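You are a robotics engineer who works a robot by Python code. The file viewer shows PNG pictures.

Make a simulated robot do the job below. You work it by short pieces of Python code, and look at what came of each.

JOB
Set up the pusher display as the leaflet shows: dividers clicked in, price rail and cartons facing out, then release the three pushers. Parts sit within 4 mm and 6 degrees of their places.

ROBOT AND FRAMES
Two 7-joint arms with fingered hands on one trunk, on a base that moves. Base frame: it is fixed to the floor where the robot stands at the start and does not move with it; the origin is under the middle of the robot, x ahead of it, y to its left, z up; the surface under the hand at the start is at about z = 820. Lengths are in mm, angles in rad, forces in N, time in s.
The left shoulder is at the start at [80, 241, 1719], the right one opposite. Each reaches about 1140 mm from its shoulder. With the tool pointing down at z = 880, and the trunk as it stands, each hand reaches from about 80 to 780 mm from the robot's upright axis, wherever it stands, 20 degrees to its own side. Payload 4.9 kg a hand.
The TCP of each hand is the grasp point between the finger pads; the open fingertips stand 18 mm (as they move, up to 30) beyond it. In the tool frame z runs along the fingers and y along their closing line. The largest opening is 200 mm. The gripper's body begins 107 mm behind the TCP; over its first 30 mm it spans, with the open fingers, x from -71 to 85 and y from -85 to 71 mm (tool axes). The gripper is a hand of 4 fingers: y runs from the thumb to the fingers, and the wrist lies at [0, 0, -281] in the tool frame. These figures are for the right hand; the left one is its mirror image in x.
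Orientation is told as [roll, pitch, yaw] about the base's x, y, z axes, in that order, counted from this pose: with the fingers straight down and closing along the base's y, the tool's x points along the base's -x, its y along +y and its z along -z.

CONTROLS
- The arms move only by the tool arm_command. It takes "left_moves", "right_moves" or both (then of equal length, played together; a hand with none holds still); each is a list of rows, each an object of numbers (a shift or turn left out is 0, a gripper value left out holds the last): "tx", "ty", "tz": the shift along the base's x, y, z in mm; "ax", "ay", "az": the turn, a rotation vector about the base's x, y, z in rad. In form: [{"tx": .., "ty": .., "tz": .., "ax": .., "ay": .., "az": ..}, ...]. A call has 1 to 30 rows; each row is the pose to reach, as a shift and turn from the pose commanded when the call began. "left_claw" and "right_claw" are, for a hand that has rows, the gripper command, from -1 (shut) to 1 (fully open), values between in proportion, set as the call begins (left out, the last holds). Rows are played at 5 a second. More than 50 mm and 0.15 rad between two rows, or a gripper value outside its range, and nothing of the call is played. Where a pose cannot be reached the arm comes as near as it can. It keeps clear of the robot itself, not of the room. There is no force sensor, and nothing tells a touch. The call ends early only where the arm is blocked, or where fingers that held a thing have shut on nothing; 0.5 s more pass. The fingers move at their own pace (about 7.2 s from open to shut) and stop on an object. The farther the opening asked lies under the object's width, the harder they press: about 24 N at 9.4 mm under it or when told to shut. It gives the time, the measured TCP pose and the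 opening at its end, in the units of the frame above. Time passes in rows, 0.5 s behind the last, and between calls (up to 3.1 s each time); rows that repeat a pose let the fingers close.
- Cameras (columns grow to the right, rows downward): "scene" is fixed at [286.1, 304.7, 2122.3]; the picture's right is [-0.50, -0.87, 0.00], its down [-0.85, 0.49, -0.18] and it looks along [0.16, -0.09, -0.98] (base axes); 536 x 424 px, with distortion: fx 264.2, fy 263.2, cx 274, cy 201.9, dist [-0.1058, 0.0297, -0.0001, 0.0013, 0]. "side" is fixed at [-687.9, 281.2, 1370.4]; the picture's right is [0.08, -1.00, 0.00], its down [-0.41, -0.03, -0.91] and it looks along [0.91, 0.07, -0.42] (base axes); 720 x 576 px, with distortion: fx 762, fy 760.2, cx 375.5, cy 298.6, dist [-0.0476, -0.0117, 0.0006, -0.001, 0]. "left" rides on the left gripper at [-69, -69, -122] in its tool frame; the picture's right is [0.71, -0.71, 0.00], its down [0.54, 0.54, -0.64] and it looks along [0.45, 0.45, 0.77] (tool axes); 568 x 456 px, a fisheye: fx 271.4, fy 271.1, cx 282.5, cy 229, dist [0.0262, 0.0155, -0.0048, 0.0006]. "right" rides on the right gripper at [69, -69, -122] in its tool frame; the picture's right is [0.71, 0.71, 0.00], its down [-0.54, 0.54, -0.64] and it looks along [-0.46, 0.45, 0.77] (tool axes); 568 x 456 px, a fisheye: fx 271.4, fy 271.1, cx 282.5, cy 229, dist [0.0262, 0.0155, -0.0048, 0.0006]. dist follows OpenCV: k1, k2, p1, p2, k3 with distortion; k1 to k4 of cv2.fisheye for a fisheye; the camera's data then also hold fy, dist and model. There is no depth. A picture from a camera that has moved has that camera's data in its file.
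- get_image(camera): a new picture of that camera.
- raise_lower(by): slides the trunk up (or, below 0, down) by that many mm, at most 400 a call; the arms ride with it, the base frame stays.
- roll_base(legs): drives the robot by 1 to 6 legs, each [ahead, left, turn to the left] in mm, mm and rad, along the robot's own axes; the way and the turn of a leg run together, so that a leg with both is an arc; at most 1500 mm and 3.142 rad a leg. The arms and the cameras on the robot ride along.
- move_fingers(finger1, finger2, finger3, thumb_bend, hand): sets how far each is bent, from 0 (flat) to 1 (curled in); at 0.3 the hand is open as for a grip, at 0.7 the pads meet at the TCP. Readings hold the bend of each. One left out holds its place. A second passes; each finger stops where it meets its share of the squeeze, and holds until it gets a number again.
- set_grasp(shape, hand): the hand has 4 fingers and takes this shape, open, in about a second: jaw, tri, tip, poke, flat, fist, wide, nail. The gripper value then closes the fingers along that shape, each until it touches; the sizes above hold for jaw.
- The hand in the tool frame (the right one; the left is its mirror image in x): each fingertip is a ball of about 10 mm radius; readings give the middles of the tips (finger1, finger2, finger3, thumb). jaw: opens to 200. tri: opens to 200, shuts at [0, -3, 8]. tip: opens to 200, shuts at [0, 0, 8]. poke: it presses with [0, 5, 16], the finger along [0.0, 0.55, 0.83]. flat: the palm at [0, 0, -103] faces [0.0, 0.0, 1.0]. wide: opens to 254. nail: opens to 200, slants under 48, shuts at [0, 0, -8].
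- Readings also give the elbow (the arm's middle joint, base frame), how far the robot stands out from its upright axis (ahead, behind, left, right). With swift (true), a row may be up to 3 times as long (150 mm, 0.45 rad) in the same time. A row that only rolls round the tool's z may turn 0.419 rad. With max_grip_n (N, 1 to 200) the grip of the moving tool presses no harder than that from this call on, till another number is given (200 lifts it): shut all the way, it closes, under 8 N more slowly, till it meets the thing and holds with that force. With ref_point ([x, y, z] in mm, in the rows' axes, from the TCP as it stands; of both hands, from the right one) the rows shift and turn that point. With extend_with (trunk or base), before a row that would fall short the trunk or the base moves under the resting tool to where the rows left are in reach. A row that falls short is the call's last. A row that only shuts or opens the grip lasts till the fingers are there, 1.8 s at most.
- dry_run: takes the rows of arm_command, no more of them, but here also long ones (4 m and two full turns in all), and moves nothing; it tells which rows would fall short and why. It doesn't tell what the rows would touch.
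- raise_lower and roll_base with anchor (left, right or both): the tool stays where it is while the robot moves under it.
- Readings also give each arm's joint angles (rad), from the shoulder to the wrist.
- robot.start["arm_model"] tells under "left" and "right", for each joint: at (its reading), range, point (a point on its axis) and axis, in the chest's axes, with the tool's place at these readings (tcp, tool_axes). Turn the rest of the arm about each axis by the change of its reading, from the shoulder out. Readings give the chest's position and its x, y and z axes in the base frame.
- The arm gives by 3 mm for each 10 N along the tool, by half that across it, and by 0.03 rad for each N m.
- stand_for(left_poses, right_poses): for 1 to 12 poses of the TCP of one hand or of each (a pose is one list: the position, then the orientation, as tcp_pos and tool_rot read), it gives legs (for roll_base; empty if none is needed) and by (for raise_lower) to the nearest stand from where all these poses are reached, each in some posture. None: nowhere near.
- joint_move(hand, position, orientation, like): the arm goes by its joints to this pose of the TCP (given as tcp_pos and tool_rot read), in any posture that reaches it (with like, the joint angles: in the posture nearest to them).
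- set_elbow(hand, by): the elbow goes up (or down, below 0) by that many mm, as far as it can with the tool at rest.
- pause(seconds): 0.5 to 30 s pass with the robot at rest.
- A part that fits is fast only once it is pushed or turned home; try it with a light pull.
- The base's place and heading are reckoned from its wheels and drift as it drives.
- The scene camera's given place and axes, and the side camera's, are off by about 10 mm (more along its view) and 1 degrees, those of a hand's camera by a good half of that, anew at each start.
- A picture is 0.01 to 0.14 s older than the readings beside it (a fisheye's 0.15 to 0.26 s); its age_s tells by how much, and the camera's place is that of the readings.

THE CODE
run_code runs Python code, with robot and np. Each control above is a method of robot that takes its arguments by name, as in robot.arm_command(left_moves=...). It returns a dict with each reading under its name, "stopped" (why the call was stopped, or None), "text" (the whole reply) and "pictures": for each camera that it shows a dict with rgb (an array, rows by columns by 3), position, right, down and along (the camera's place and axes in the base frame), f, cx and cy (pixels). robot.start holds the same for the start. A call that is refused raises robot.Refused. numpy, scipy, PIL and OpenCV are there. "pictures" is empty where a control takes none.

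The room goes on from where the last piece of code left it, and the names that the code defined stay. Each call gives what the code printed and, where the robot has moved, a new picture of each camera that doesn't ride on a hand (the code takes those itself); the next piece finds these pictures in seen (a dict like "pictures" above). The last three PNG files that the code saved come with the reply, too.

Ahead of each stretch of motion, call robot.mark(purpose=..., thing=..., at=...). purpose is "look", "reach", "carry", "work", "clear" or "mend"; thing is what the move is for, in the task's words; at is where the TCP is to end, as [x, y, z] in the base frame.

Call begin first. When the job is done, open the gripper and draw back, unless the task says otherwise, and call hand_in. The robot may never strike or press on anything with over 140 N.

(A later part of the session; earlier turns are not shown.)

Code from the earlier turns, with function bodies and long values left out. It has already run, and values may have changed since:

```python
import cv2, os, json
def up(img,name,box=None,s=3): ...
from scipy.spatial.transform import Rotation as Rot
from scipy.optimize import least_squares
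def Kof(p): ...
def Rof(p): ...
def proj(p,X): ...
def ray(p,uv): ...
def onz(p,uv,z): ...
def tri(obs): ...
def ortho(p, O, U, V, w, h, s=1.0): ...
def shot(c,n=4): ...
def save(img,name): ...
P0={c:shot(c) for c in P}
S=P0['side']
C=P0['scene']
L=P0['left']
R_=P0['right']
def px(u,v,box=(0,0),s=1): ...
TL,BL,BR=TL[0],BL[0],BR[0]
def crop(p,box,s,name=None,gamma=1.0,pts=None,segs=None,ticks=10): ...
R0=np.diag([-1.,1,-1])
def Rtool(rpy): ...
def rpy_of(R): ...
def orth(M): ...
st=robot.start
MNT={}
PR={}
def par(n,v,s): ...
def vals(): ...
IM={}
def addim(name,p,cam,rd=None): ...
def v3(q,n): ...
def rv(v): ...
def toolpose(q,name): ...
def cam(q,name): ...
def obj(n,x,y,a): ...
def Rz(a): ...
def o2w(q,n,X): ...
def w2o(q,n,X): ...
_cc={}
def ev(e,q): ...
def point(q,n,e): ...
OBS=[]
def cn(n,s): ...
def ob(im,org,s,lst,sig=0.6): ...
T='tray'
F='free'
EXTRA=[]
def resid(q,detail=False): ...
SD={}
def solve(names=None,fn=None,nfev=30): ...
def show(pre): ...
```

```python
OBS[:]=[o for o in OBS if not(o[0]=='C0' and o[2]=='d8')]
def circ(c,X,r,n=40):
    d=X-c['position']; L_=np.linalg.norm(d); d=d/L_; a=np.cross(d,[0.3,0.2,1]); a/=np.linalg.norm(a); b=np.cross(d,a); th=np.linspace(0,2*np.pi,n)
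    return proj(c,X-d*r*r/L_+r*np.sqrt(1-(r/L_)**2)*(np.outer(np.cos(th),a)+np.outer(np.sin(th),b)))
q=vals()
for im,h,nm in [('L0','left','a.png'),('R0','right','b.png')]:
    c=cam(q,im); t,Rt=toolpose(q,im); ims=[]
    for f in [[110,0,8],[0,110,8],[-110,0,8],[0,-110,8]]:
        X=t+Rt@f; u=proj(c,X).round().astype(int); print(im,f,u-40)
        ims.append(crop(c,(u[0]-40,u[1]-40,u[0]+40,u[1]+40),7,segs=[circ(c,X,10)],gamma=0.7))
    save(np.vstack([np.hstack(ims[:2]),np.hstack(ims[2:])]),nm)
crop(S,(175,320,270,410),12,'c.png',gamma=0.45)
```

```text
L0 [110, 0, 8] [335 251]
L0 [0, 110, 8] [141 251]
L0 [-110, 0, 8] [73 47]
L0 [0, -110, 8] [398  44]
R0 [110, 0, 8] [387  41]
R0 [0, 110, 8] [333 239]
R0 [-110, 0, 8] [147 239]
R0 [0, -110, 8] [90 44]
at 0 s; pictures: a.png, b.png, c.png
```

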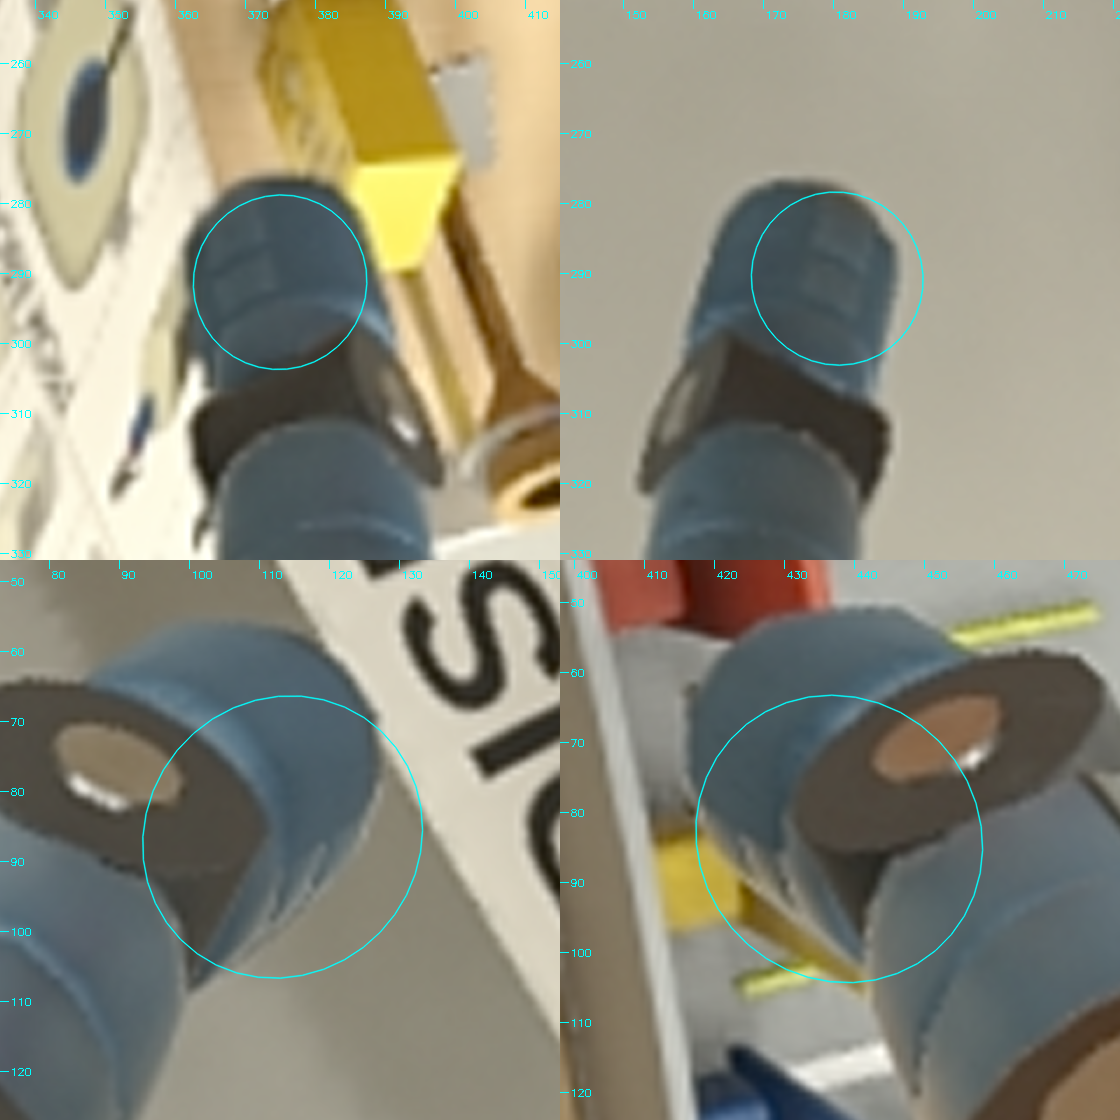

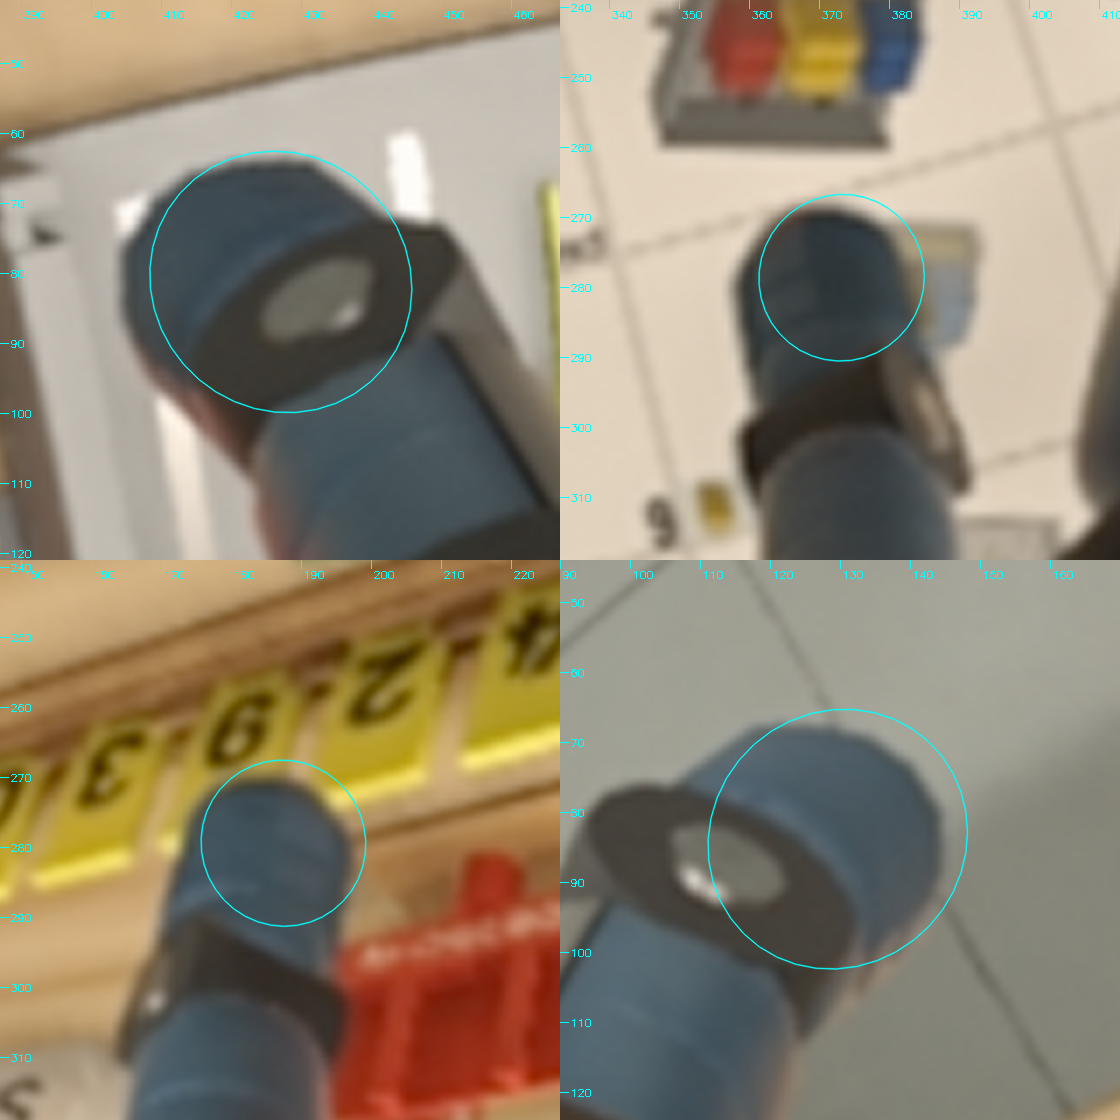

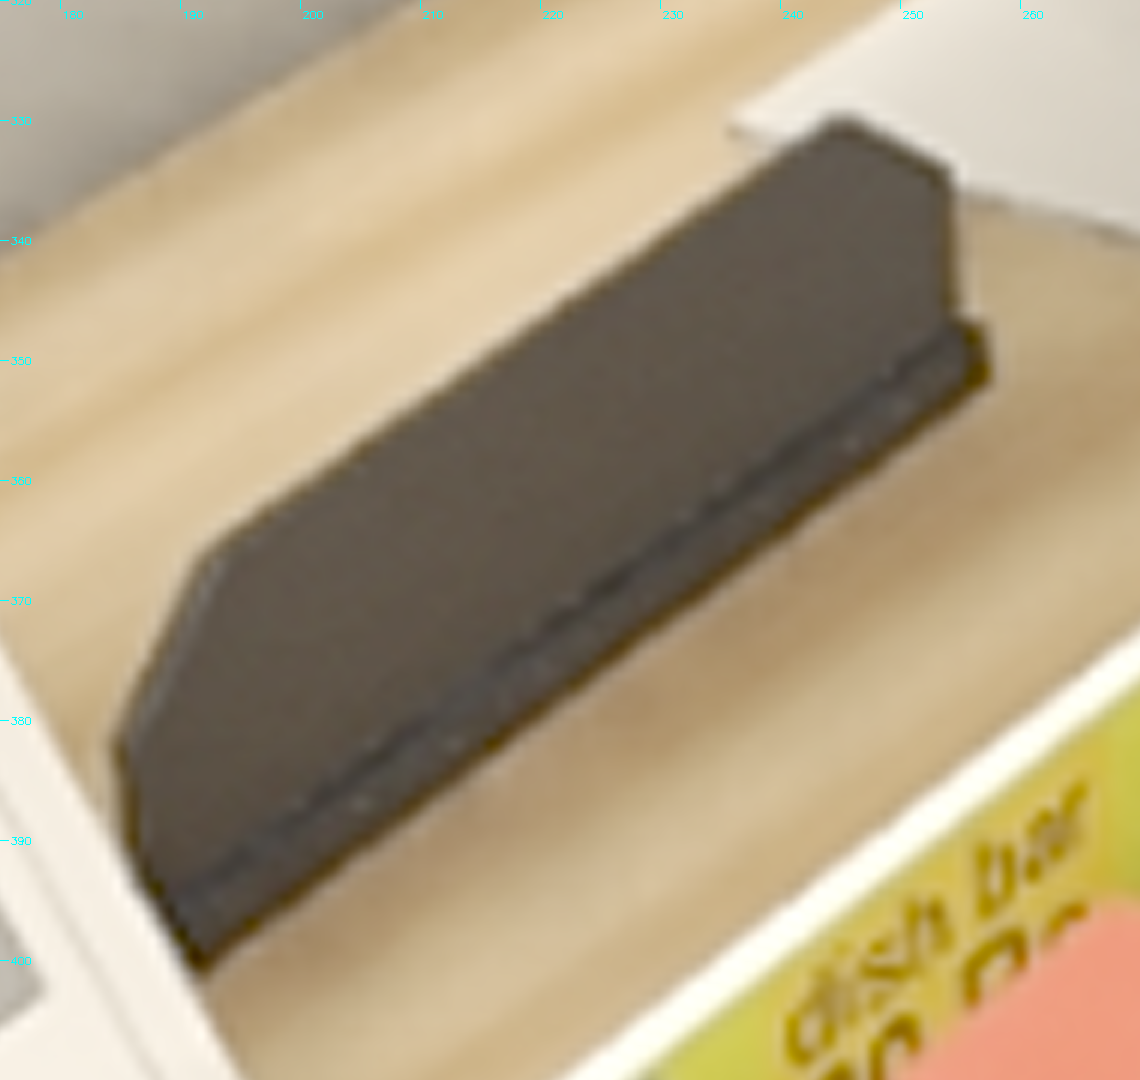

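```python
for p,us,nm in [(L,[(395,356),(149,357),(48,132),(487,124)],'a.png'),(R_,[(457,133),(386,338),(159,343),(89,138)],'b.png')]:
    ims=[crop(p,(u[0]-35,u[1]-35,u[0]+35,u[1]+35),8,gamma=0.6) for u in us]
    save(np.vstack([np.hstack(ims[:2]),np.hstack(ims[2:])]),nm)
crop(S,(210,0,400,150),7,'c.png',gamma=0.7)
```

```text
at 0 s; pictures: a.png, b.png, c.png
```

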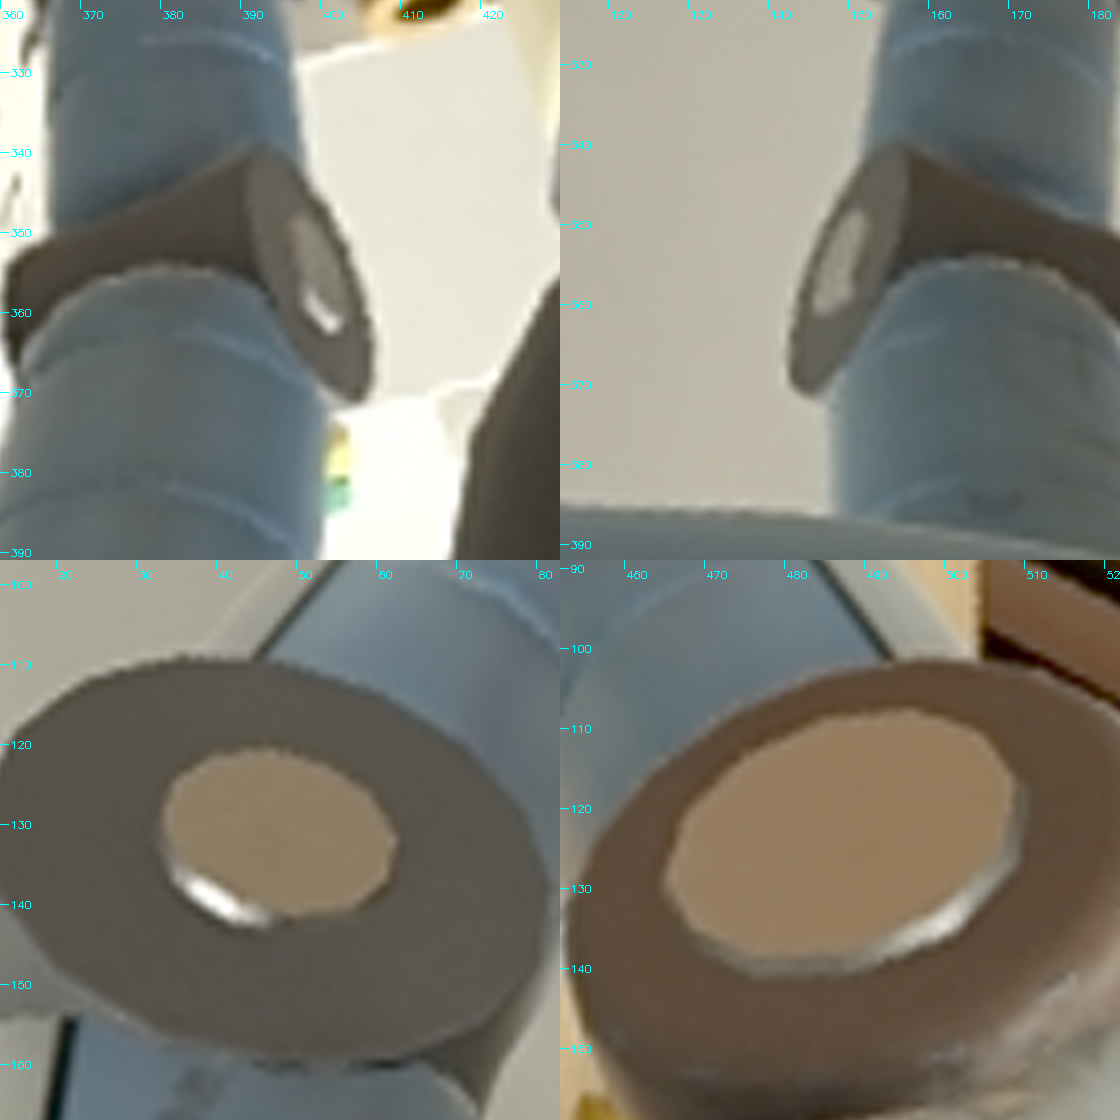

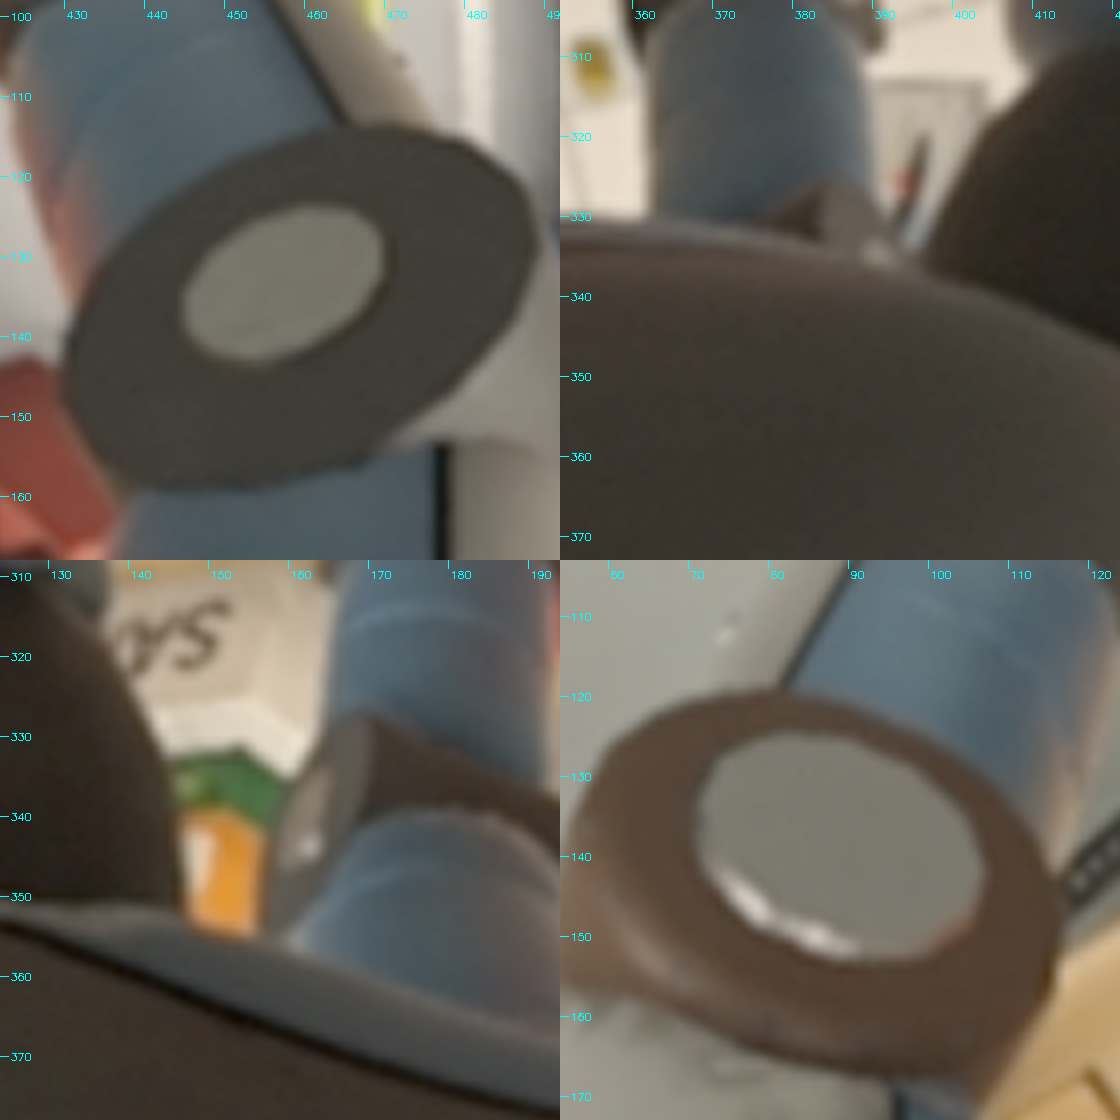

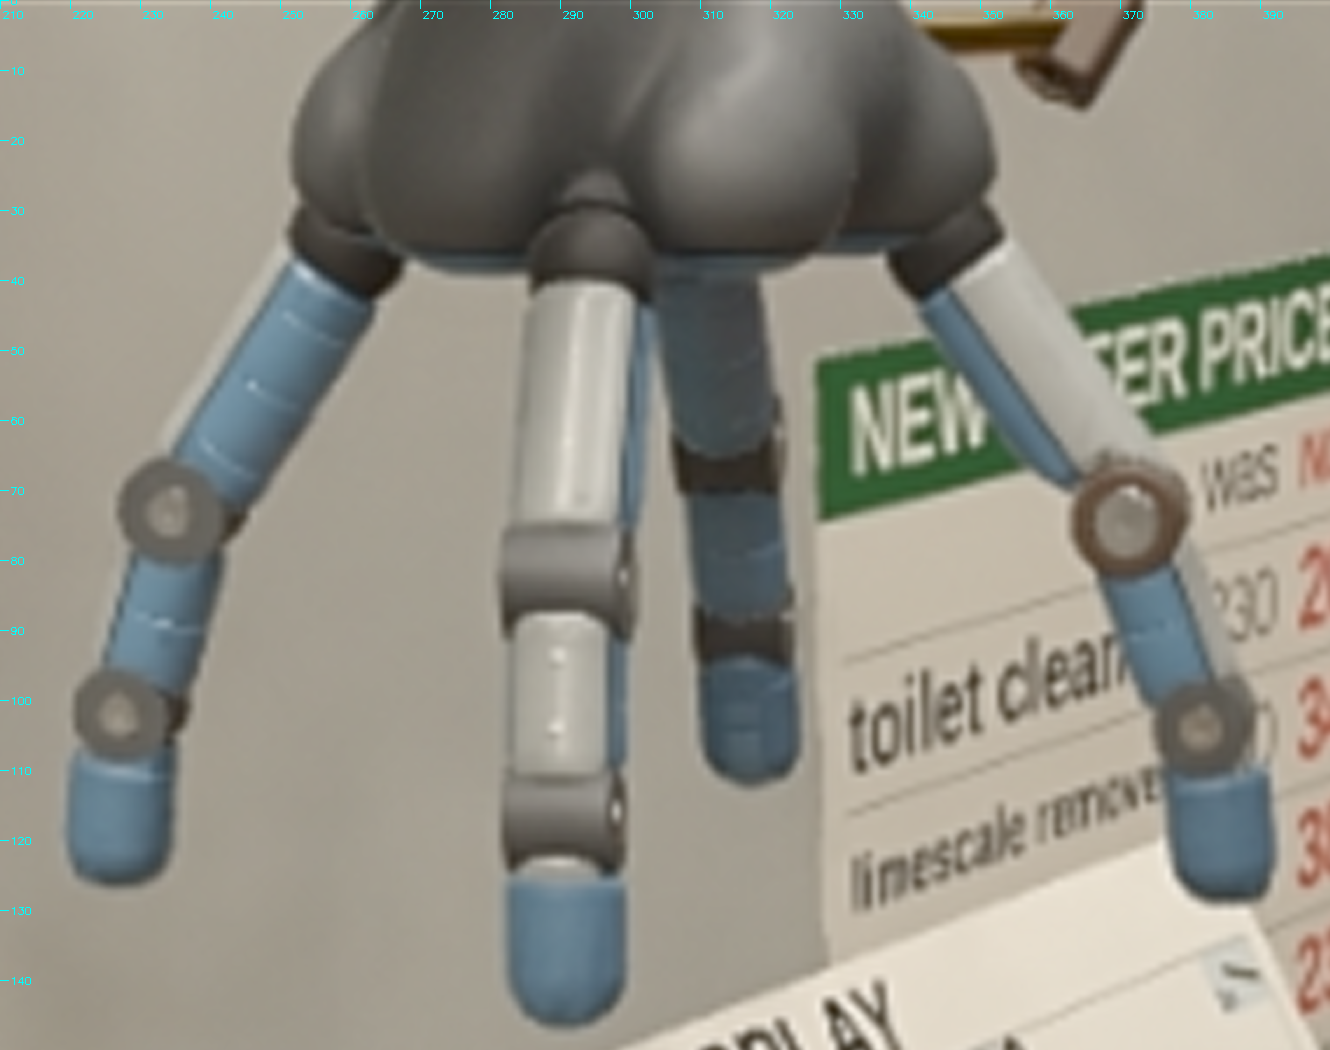

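```python
s40,c40=np.sin(np.radians(40)),np.cos(np.radians(40)); k=np.sqrt(.5)
MNT['left']=(np.array([-69.,-69,-122]),np.array([[k,-k,0],[k*c40,k*c40,-s40],[k*s40,k*s40,c40]]))
MNT['right']=(np.array([69.,-69,-122]),np.array([[k,k,0],[-k*c40,k*c40,-s40],[-k*s40,k*s40,c40]]))
def addim(name,p,cam,rd=None):
    d=dict(p=p,cam=cam,rd=rd)
    if cam in MNT:
        Rt=orth(Rof(p)).T@MNT[cam][1]; t=p['position']-Rt@MNT[cam][0]
        if rd is not None:
            R2=Rtool(rd[cam+'_tool_rot']); t2=np.array(rd[cam+'_tcp_pos'])
            print(name,'pose from picture',t,rpy_of(Rt),'reading',t2,rpy_of(R2))
            Rt=orth(Rt+R2); t=(t+t2)/2
        d['Rt']=Rt; d['t']=t
        for i in range(3): par(f'{name}_t{i}',0,0.6); par(f'{name}_r{i}',0,0.002)
    IM[name]=d
addim('L0',L,'left',st);addim('R0',R_,'right',st)
for k_,v,s_ in [('j3r',110,0.5),('j3z',-14,5),('j3s',10,1),('j2r',100,5),('j2z',-53,5),('j2s',11,1)]: par(k_,v,s_)
ob('L0',(73,47),7,[('L0','-j3r,-j3s,j3z',118,202)],.7);ob('L0',(398,44),7,[('L0','-j3s,-j3r,j3z',377,177)],.7)
ob('L0',(335,251),7,[('L0','j3r,-j3s,j3z',399,402)],.7);ob('L0',(141,251),7,[('L0','-j3s,j3r,j3z',128,408)],.7)
ob('R0',(387,41),7,[('R0','j3r,-j3s,j3z',317,296)],.7);ob('R0',(333,239),7,[('R0','j3s,j3r,j3z',369,415)],.7)
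ob('R0',(147,239),7,[('R0','-j3r,-j3s,j3z',162,422)],.7);ob('R0',(90,44),7,[('R0','j3s,-j3r,j3z',168,302)],.7)
ob('L0',(360,321),8,[('L0','j2r,-j2s,j2z',317,273)],.7);ob('L0',(114,322),8,[('L0','-j2s,j2r,j2z',280,266)],.7);ob('L0',(13,97),8,[('L0','-j2r,-j2s,j2z',280,273)],.9)
ob('R0',(422,98),8,[('R0','j2r,-j2s,j2z',283,284)],.9);ob('R0',(124,308),8,[('R0','-j2r,-j2s,j2z',308,259)],.7)
ob('S0',(210,0),7,[('L0','-j3s,j3r,j3z',118,715),('L0','-j2s,j2r,j2z',169,512),('L0','-j3s,-j3r,j3z',1200,729),('L0','j3r,-j3s,j3z',618,817),('L0','j2r,-j2s,j2z',626,580)],.4)
for k_,v in dict(dl=75,dh=42,dc=20,dc2=20,de=30,df=5,dfh=6,dt=2).items(): par(k_,v,10)
par('dt',1.8,0.5)
# divider: long axis local Y ; dA_a=-114 -> +Y points along -24 deg, +X points along -114 (toward robot)
ob('S0',(175,320),12,[('dA','0,dl-dc,dh',845,114),('dA','dt,dl,de',953,173),('dA','df,dl,dfh',985,322),('dA','df,dl,0',993,378),('dA','df,-dl,0',203,975),('dA','-dt,-dl,de',112,745),('dA','-dt,-dl+dc2,dh',201,552),('dA','df,-dl,dfh',196,908)])
ob('L0',(260,140),6,[('dA','df,-dl,0',276,424),('dA','0,-dl,de',259,475)],.8)
ob('C0',(205,195),7,[('dA','0,-dl,de',198,840)])
ob('R0',(120,130),5,[('dB','df,-dl,0',694,97),('dB','df,dl,0',354,290),('dB','0,dl,de',344,336),('dB','-dt,-dl,de',710,124),('dB','-dt,dl-dc,dh',372,342)],.8)
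ob('C0',(190,115),9,[('dB','0,dl,de',842,472),('dB','0,-dl,dfh',912,743)])
print(solve()); resid(vals(),True); show(None)
def boxe(x0,x1,y0,y1,z0,z1):
    E=[]
    for y in(y0,y1):
        for z in(z0,z1):E.append([(x0,y,z),(x1,y,z)])
    for x in(x0,x1):
        for z in(z0,z1):E.append([(x,y0,z),(x,y1,z)])
        for y in(y0,y1):E.append([(x,y,z0),(x,y,z1)])
    return E
def wire(q,n):
    g=type('g',(),q)
    if n=='tray':
        E=boxe(-g.W,g.W,-g.D,g.D,0,g.hb)+boxe(-g.W,-g.W+g.ts,-g.D,g.D-g.tb,g.hb,g.hs)+boxe(g.W-g.ts,g.W,-g.D,g.D-g.tb,g.hb,g.hs)+boxe(-g.W,g.W,g.D-g.tb,g.D,g.hb,g.hB)
        E+=[[(x,g.ry0,g.rz),(x,g.ry1,g.rz)] for x in(g.rx1,g.rx2)]
    elif n[0]=='d':
        E=boxe(-g.df,g.df,-g.dl,g.dl,0,g.dfh)
        for x in(-g.dt,g.dt):
            pl=[(x,-g.dl,g.dfh),(x,-g.dl,g.de),(x,-g.dl+g.dc2,g.dh),(x,g.dl-g.dc,g.dh),(x,g.dl,g.de),(x,g.dl,g.dfh)]; E+=[[a,b] for a,b in zip(pl,pl[1:])]
    elif n.startswith('rail'): E=boxe(-g.rl,g.rl,-g.rt/2,g.rt/2,g.rz0,g.rz1)
    else:
        c=n[0]; E=boxe(-q[c+'w']/2,q[c+'w']/2,-q[c+'d']/2,q[c+'d']/2,0,q[c+'h'])
    return [np.linspace(a,b,12) for a,b in E]
def segs(q,im,ns):
    c=cam(q,im); return [proj(c,o2w(q,n,e)) for n in ns for e in wire(q,n)]
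q=vals()
crop(R_,(120,130,280,250),8,'a.png',gamma=0.6,segs=segs(q,'R0',['dB','b2']))
crop(S,(175,320,310,470),7,'b.png',gamma=0.5,segs=segs(q,'S0',['dA','rail']))
```

```text
L0 pose from picture [ 361.025  465.408 1160.09 ] [ 0. -0.  0.] reading [ 360.   464.4 1159.7] [-0.003  0.003  0.001]
R0 pose from picture [ 406.371   18.449 1128.068] [-0.001 -0.002  0.   ] reading [ 407.6   20.2 1129.5] [0.001 0.    0.   ]
95.04890091609069
C0 rms 0.31 []
L0 rms 0.35 []
R0 rms 0.59 [('dB', '-dt,-dl,de', array([-1.7,  4.1]))]
S0 rms 0.47 [('L0', '-j2s,j2r,j2z', array([ 1.3, -1.4])), ('L0', '-j3s,-j3r,j3z', array([ 1.8, -0.8])), ('L0', 'j3r,-j3s,j3z', array([-0.9,  2.7])), ('L0', 'j2r,-j2s,j2z', array([-0.5,  1.4]))]
scene_t0=4.6±8.1; scene_r0=-1.22°±0.33; scene_t1=-7.4±7.6; scene_r1=-0.31°±0.36; scene_t2=-17.9±3.3; scene_r2=-0.73°±0.16; side_t0=-4.3±2.2; side_r0=0.19°±0.08; side_t1=3.8±1.7; side_r1=-0.24°±0.11; side_t2=-6.4±2.6; side_r2=-0.05°±0.08; left_t0=5.1±0.4; left_r0=0.10°±0.11; left_t1=2.1±0.6; left_r1=-0.19°±0.12; left_t2=9.5±0.6; left_r2=-0.32°±0.08; right_t0=3.8±0.4; right_r0=0.48°±0.14; right_t1=4.1±0.6; right_r1=-0.17°±0.14; right_t2=-7.4±0.7; right_r2=-0.48°±0.09; L0_t0=-0.3±0.6; L0_r0=-0.05°±0.09; L0_t1=-0.1±0.6; L0_r1=0.18°±0.10; L0_t2=-0.1±0.5; L0_r2=0.05°±0.09; R0_t0=0.3±0.6; R0_r0=0.02°±0.11; R0_t1=0.1±0.6; R0_r1=0.01°±0.10; R0_t2=0.1±0.5; R0_r2=-0.10°±0.10; z0=818.6±1.2; tray_x=193.0±0.9; tray_y=221.7±0.7; tray_a=-23.30°±0.13; r1_x=-1.4±1.3; r1_y=444.2±1.0; r1_a=66.58°±0.58; r2_x=988.0±4.1; r2_y=283.7±1.6; r2_a=-123.53°±2.18; y1_x=-2.6±1.3; y1_y=288.5±0.9; y1_a=134.93°±0.63; y2_x=-86.6±1.5; y2_y=552.7±1.2; y2_a=137.78°±0.70; b1_x=-79.3±1.5; b1_y=349.9±1.0; b1_a=124.70°±0.61; b2_x=701.5±1.9; b2_y=-3.9±1.1; b2_a=154.01°±1.15; rail_x=92.0±1.2; rail_y=494.6±1.0; rail_a=-23.43°±0.27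; dA_x=222.9±1.5; dA_y=571.9±1.1; dA_a=-111.85°±0.36; dB_x=574.0±1.5; dB_y=43.6±1.2; dB_a=-106.44°±0.60; W=110.2±0.4; D=99.7±0.3; hb=10.5±1.0; hs=41.8±0.6; hB=68.6±0.6; tb=5.3±0.5; ts=13.4±0.7; rx1=-41.7±0.7; rx2=33.6±0.9; ry0=-63.3±0.6; ry1=54.9±0.6; rz=14.2±0.6; pw=15.3±0.4; pbx=-71.2±0.6; pyx=-0.2±22.8; prx=68.5±0.9; pby=57.9±0.5; pyy=59.7±9.6; pry=57.9±0.6; pbh=92.6±0.6; pyh=90.8±12.5; prh=93.0±0.8; rl=103.2±0.5; rt=3.3±2.3; rz0=25.5±0.8; rz1=61.0±0.7; rw=49.8±0.5; rd=35.1±0.6; rh=93.7±0.5; yw=57.8±0.5; yd=35.4±0.6; yh=93.3±0.5; bw=43.1±0.5; bd=34.8±0.5; bh=93.7±0.6; scrR0=303.2±1.1; scrR1=168.4±1.1; scrR2=821.1±2.0; lBL0=277.6±3.1; lBL1=409.6±1.2; lBL2=821.8±2.2; pBR0=61.2±3.9; pBR1=547.5±2.2; pBR2=819.6±5.6; lBR0=667.1±2.4; lBR1=242.0±1.5; lBR2=822.1±2.2; g10=557.4±1.9; g11=157.2±1.4; g12=872.3±2.1; g20=571.0±1.9; g21=171.4±1.3; g22=872.4±1.9; g30=700.9±2.9; g31=54.9±1.3; g32=874.7±2.3; g40=714.4±3.0; g41=70.3±1.4; g42=873.2±2.3; d80=632.0±2.4; d81=185.4±1.5; d82=897.9±2.0; d00=948.1±4.7; d01=49.8±1.7; d02=895.9±2.5; lTL0=337.3±0.9; lTL1=548.7±1.1; lTL2=1083.5±1.2; j3r=109.8±0.4; j3z=-15.3±0.6; j3s=10.0±0.3; j2r=95.6±0.4; j2z=-56.5±0.7; j2s=11.2±0.3; dl=78.4±0.5; dh=43.5±1.1; dc=17.8±1.4; dc2=17.8±1.4; de=27.7±0.8; df=6.1±0.8; dfh=8.3±0.9; dt=1.8±0.4
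at 0 s; pictures: a.png, b.png
```

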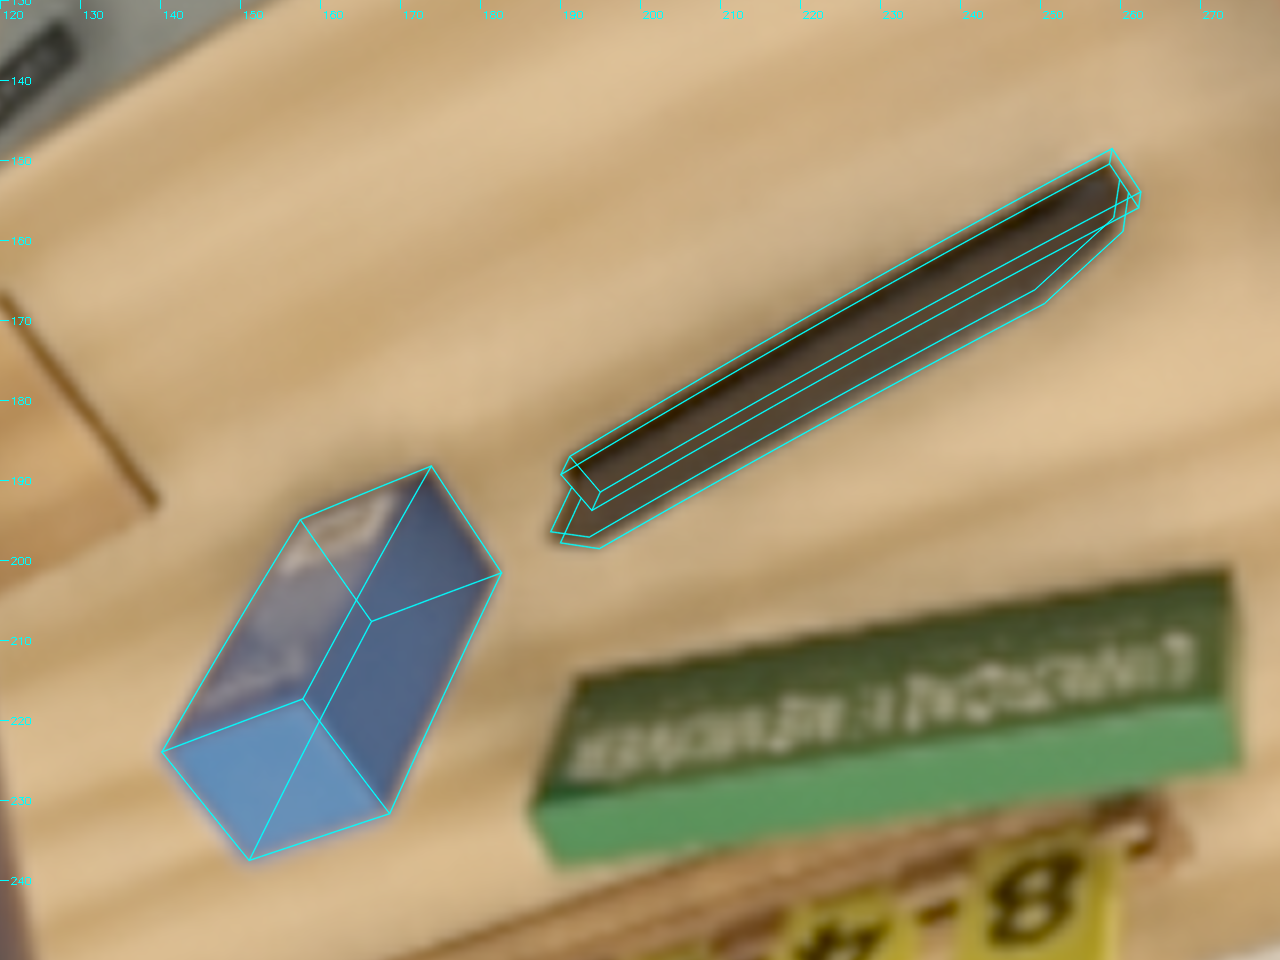

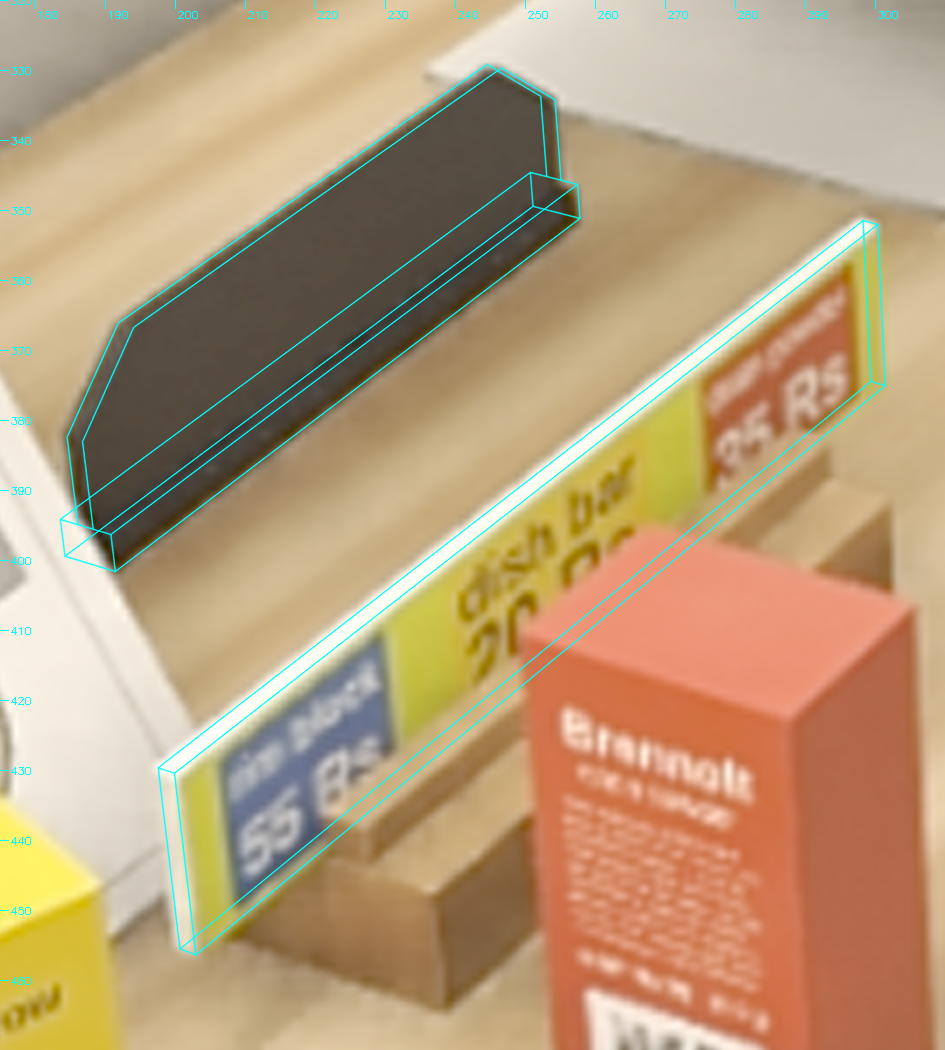

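```python
fix={'-j3s,j3r,j3z':'j3s,j3r,j3z','-j2s,j2r,j2z':'j2s,j2r,j2z','-j3s,-j3r,j3z':'j3s,-j3r,j3z'}
OBS[:]=[(o[0],o[1],fix.get(o[2],o[2]) if o[0]=='S0' else o[2],o[3],o[4]) for o in OBS if not(o[1]=='dB' and o[2]=='-dt,-dl,de')]
par('pyh',92.8,0.3)
print(solve()); resid(vals(),True); show(['left_','right_','z0','tray_','dA_','dB_','rail_','b2_','pyx','pyy'])
q=vals(); cS=cam(q,'S0');cC=cam(q,'C0');cL=cam(q,'L0');cR=cam(q,'R0')
def tw(X): return w2o(vals(),'tray',X).round(1)
print('bin',[tw(tri([(cC,(205+a/7,195+b/7)),(cR,(c/2,d/2))])[0]) for a,b,c,d in [(403,128,655,431),(428,264,746,396),(729,205,664,177)]])
print('post top',[ (tw(x[0]),x[1]) for x in [tri([(cS,(106,443)),(cC,(170+535/5-.4,150+1185/5-.4)),(cL,(826/2,637/2))])]])
print('pump leaflet TR',[(tw(x[0]),x[1]) for x in [tri([(cS,(90,218)),(cL,(573/2,696/2))])]], tw(v3(q,'pBR')))
print('leaflet',tw(v3(q,'lTL')),tw(v3(q,'lBL')),tw(v3(q,'lBR')))
print('disc',tw(onz(cC,(205+765/7,195+1157/7),850)),tw(onz(cC,(205+755/7,195+1028/7),825)),tw(onz(cS,(315,562),828)))
print('table back edge',tw(onz(cL,(483/2,440/2),q['z0'])),tw(onz(cS,(170,344),q['z0'])),'front',tw(onz(cR,(630/2,110/2),q['z0'])))
print('poster',tw(tri([(cS,(409,145)),(cC,(186,122))])[0]))
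for n in ['dA','dB','rail','b1','b2','y1','y2','r1','r2']: print(n,tw([q[n+'_x'],q[n+'_y'],q['z0']]),np.degrees(q[n+'_a']-q['tray_a']).round(1))
crop(L,(370,230,500,420),6,'a.png',gamma=0.8); crop(S,(0,400,200,576),5,'b.png'); crop(C,(240,320,350,424),9,'c.png')
```

```text
55.29478121417251
C0 rms 0.32 []
L0 rms 0.33 []
R0 rms 0.3 []
S0 rms 0.3 []
left_t0=4.7±0.4; left_r0=0.06°±0.10; left_t1=3.9±0.5; left_r1=-0.31°±0.12; left_t2=9.3±0.6; left_r2=-0.27°±0.08; right_t0=3.8±0.4; right_r0=0.29°±0.13; right_t1=6.3±0.6; right_r1=-0.17°±0.13; right_t2=-7.5±0.7; right_r2=-0.38°±0.09; z0=816.9±1.2; tray_x=192.0±0.9; tray_y=221.6±0.7; tray_a=-23.16°±0.13; b2_x=703.8±1.9; b2_y=-3.2±1.1; b2_a=154.37°±1.15; rail_x=89.9±1.2; rail_y=495.8±1.0; rail_a=-23.33°±0.27; dA_x=220.7±1.5; dA_y=574.0±1.1; dA_a=-111.90°±0.37; dB_x=576.8±1.5; dB_y=44.2±1.3; dB_a=-106.74°±0.64; pyx=-2.8±1.5; pyy=58.9±0.9
bin [array([274.2, 134.6,  33.2]), array([178.5, 129.1,  29.6]), array([194.1, -88.4,  19.2])]
post top [(array([-472. ,  163. ,  162.9]), [array([1.4, 2.3]), array([-0. , -0.5]), array([-0.3,  1.4])])]
pump leaflet TR [(array([-248.2,  398.8,  267.3]), [array([-0.6, -0.7]), array([ 0.2, -0.5])])] [-251.4  248.7    0.6]
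leaflet [  3.  359.5 266.5] [  3.3 207.4   3.2] [429.5 207.9   2.8]
disc [-440.4  -18.1   33.1] [-365.5  -25.9    8.1] [-373.9   17.8   11.1]
table back edge [-164.6  465.8    0. ] [-77.7 464.5   0. ] front [ 200.6 -143.4    0. ]
poster [772.8 464.1 130.3]
dA [-112.1  335.2    0. ] -88.7
dB [423.6 -11.7   0. ] -83.6
rail [-201.7  212.     0. ] -0.2
b1 [-302.   10.    0.] 148.1
b2 [559.   -5.4   0. ] 177.5
y1 [-206.9  -16.1    0. ] 158.3
y2 [-389.5  194.6    0. ] 161.1
r1 [-267.7  128.2    0. ] 89.9
r2 [706.5 373.4   0. ] -100.3
at 0 s; pictures: a.png, b.png, c.png
```

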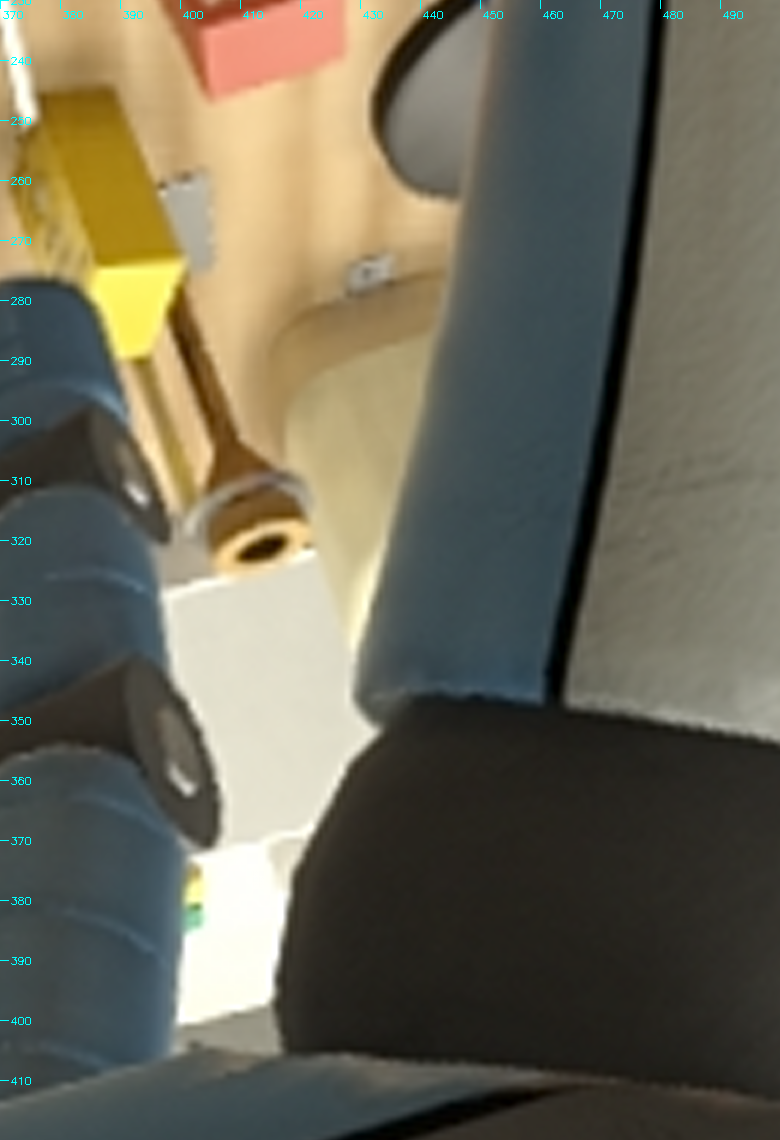

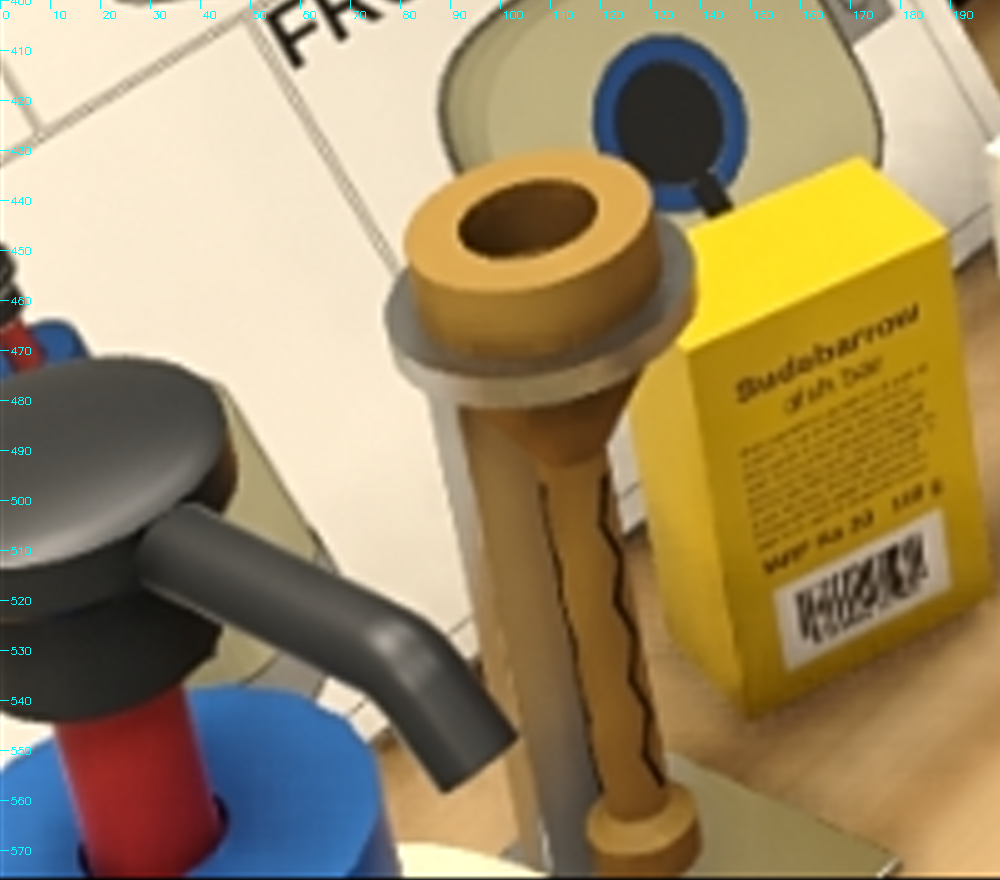

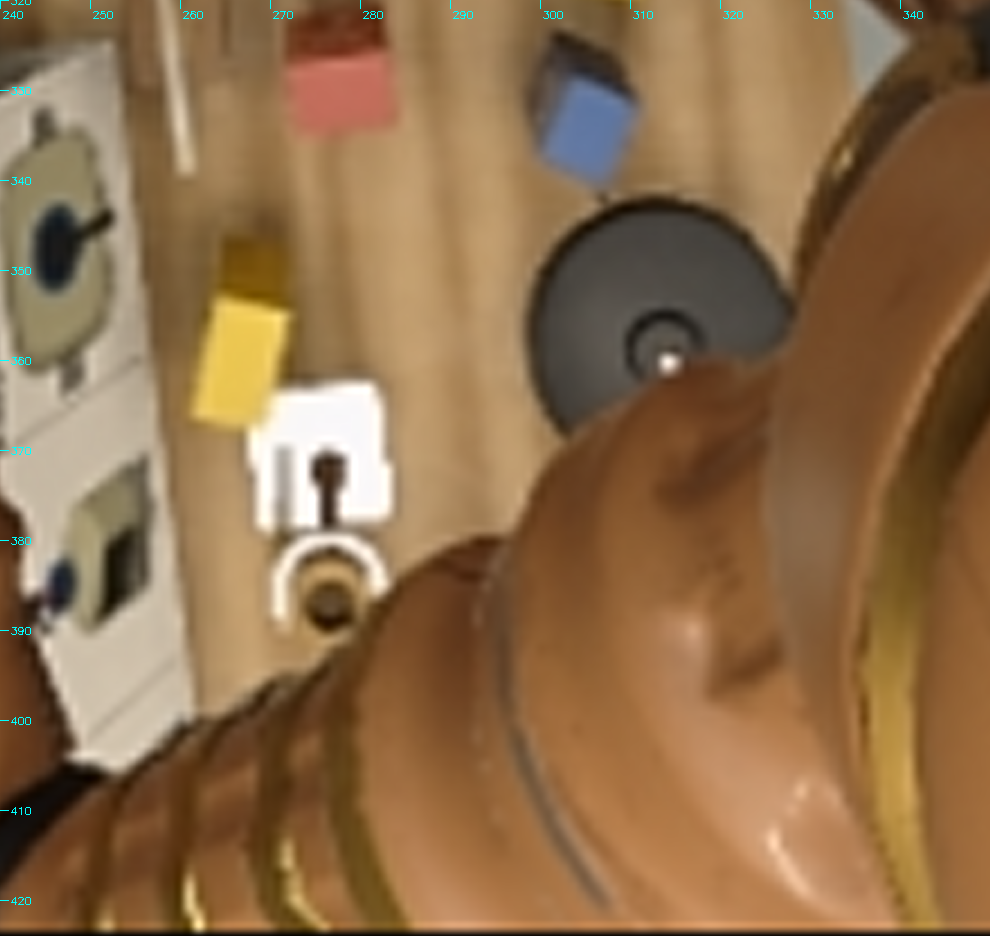

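```python
CMD={'left':np.array([360.3,464.9,1159.9,0,0,0.]),'right':np.array([407.1,19.3,1128.8,0,0,0.])}
LAST=dict(st); LOG=[]
def pose(p,yaw,rp=(0,0)): return np.r_[p,rp,np.radians(yaw)]
def mkpath(start,wps,v=42,w=0.14,blend=60,acc=0.34):
    Q=[np.array(start,float)]+[np.array(x,float) for x in wps]
    m=lambda d: np.maximum(np.linalg.norm(d[...,:3],axis=-1)/v,np.linalg.norm(d[...,3:],axis=-1)/w)
    bl=blend if np.ndim(blend) else [blend]*len(Q)
    pts=[Q[0]]
    for i in range(1,len(Q)-1):
        a,b,c=Q[i-1:i+2]; la=np.linalg.norm((b-a)[:3])+1e-6; lc=np.linalg.norm((c-b)[:3])+1e-6
        p0=b+(a-b)*min(bl[i-1]/la,0.5); p2=b+(c-b)*min(bl[i-1]/lc,0.5)
        for t in np.linspace(0,1,15): pts.append((1-t)**2*p0+2*t*(1-t)*b+t*t*p2)
    pts.append(Q[-1]); pts=np.array(pts); s=np.r_[0,np.cumsum(m(np.diff(pts,axis=0))+1e-9)]
    n=1
    while True:
        i=np.arange(n); st_=np.minimum(1,np.minimum((i+1)*acc,(n-i-0.4)*acc*0.8))
        if st_.sum()>=s[-1]: break
        n+=1
    ss=np.cumsum(st_)/st_.sum()*s[-1]
    return np.array([np.interp(ss,s,pts[:,k]) for k in range(6)]).T
def rows_of(start,Pp):
    Rs=Rtool(start[3:]); out=[]; prev=np.zeros(3)
    for p in Pp:
        r=Rot.from_matrix(Rtool(p[3:])@Rs.T).as_rotvec(); n=np.linalg.norm(r)
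        if n>1e-6:
            alt=r/n*(n-2*np.pi)
            if np.linalg.norm(alt-prev)<np.linalg.norm(r-prev): r=alt
        prev=r; d=p[:3]-start[:3]
        out.append(dict(zip(['tx','ty','tz','ax','ay','az'],[round(float(x),5) for x in np.r_[d,r]])))
    return out
def rep(r,h):
    LAST.update({k:v for k,v in r.items() if k!='pictures'})
    for hh in ([h] if isinstance(h,str) else h):
        dp=np.array(r[hh+'_tcp_pos'])-CMD[hh][:3]; dr=Rot.from_matrix(Rtool(r[hh+'_tool_rot'])@Rtool(CMD[hh][3:]).T).as_rotvec()
        LOG.append((hh,CMD[hh].copy(),dp,dr,r[hh+'_joint angles'],r['chest position']))
        print(f"t={r['clock']} {hh} stop={r['stopped']} tcp={r[hh+'_tcp_pos']} err={dp.round(1)} {dr.round(3)} w={r[hh+'_gripper_width']} bend={r[hh+'_bend']}\n   tips={r[hh+'_fingertips']}\n   q={r[hh+'_joint angles']} elbow={r[hh+'_elbow']} chest={r['chest position']}")
def play(h,Pp,claw=None,**kw):
    for i in range(0,len(Pp),30):
        part=Pp[i:i+30]; a={h+'_moves':rows_of(CMD[h],part)}
        if claw is not None and i==0: a[h+'_claw']=claw
        r=robot.arm_command(**a,**kw); CMD[h]=np.array(part[-1]); rep(r,h)
        if r['stopped']: print(r['text']); raise RuntimeError('stopped')
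    return r
def go(h,wps,claw=None,kw={},**k): return play(h,mkpath(CMD[h],wps,**k),claw,**kw)
def dry(h,wps,**k):
    Pp=mkpath(CMD[h],wps,**k); n=len(Pp)
    if n>30: Pp=Pp[np.linspace(0,n-1,30).round().astype(int)]
    r=robot.dry_run(**{h+'_moves':rows_of(CMD[h],Pp)}); print(n,'rows:',r['text'][:700]); return r
def fing(h,**k):
    r=robot.move_fingers(hand=h,**k); rep(r,h); return r
q=vals()
hovB=pose(o2w(q,'dB',[0,-2,135]),np.degrees(q['dB_a'])+90)
dry('right',[hovB,pose(o2w(q,'dB',[0,0,34]),-16.7),pose(o2w(q,'dB',[0,0,150]),-16.7),pose(o2w(q,'tray',[33,-4,150]),66.8),pose(o2w(q,'tray',[33,-4,40]),66.8)])
dry('left',[pose(o2w(q,'dA',[0,0,320]),-22),pose(o2w(q,'dA',[0,0,34]),-22),pose(o2w(q,'dA',[0,0,150]),-22),pose(o2w(q,'tray',[-42,-4,150]),-113),pose(o2w(q,'tray',[-42,-4,40]),-113)])
robot.mark(purpose='reach',thing='divider',at=list(o2w(q,'dB',[0,0,34])))
r=fing('right',finger1=0.37,finger3=0.37,finger2=0.63,thumb_bend=0.63); print(r['text'])
```

```text
25 rows: every row is in reach
right fingertips at the last pose, as now bent (base frame): [[177.0, 105.0, 850.0], [119.0, 248.0, 850.0], [263.0, 305.0, 850.0], [321.0, 162.0, 850.0]]
28 rows: every row is in reach
left fingertips at the last pose, as now bent (base frame): [[109.0, 131.0, 850.0], [253.0, 190.0, 850.0], [195.0, 334.0, 850.0], [51.0, 275.0, 850.0]]
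t=2.0 right stop=None tcp=[405.1, 19.8, 1129.2] err=[-2.   0.5  0.4] [-0.001  0.     0.   ] w=81.7 bend=[0.37, 0.61, 0.37, 0.63]
   tips=[[92.0, 0.1, 8.3], [-0.6, 32.1, 8.6], [-92.7, -0.1, 7.6], [1.1, -27.4, 7.7]]
   q=[0.286, -0.066, -0.92, 2.056, -0.059, -2.012, -0.962] elbow=[86.2, -209.5, 1273.6] chest=[2.3, 3.2, 1719.2]
clock: 2.0
left_tcp_pos: [359.9, 464.8, 1159.8]
left_tool_rot: [-0.003, 0.003, 0.001]
left_gripper_width: 199.9
left_shape: jaw
left_bend: [0.3, 0.3, 0.3, 0.3]
left_fingertips: [[-110.0, 0.2, 8.6], [0.8, 109.5, 7.5], [110.0, -0.2, 7.7], [0.4, -109.5, 7.8]]
left_joint angles: [-1.114, -0.934, 1.098, 2.236, 0.801, -1.651, 1.906]
left_elbow: [-40.7, 572.9, 1437.5]
right_tcp_pos: [405.1, 19.8, 1129.2]
right_tool_rot: [-0.001, 0.0, 0.0]
right_gripper_width: 81.7
right_shape: fingers
right_bend: [0.37, 0.61, 0.37, 0.63]
right_fingertips: [[92.0, 0.1, 8.3], [-0.6, 32.1, 8.6], [-92.7, -0.1, 7.6], [1.1, -27.4, 7.7]]
right_joint angles: [0.286, -0.066, -0.92, 2.056, -0.059, -2.012, -0.962]
right_elbow: [86.2, -209.5, 1273.6]
trunk travel left (down, up): [-737.0, 103.0]
robot x, y, heading: [-0.7, -2.7, -0.001]
stands out: [518.0, 300.0, 662.0, 334.0]
chest position: [2.3, 3.2, 1719.2]
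chest axes: [[1.0, 0.0, -0.0015], [0.0, 1.0, -0.0021], [0.0015, 0.0021, 1.0]]
at 2 s; pictures: scene, side
```

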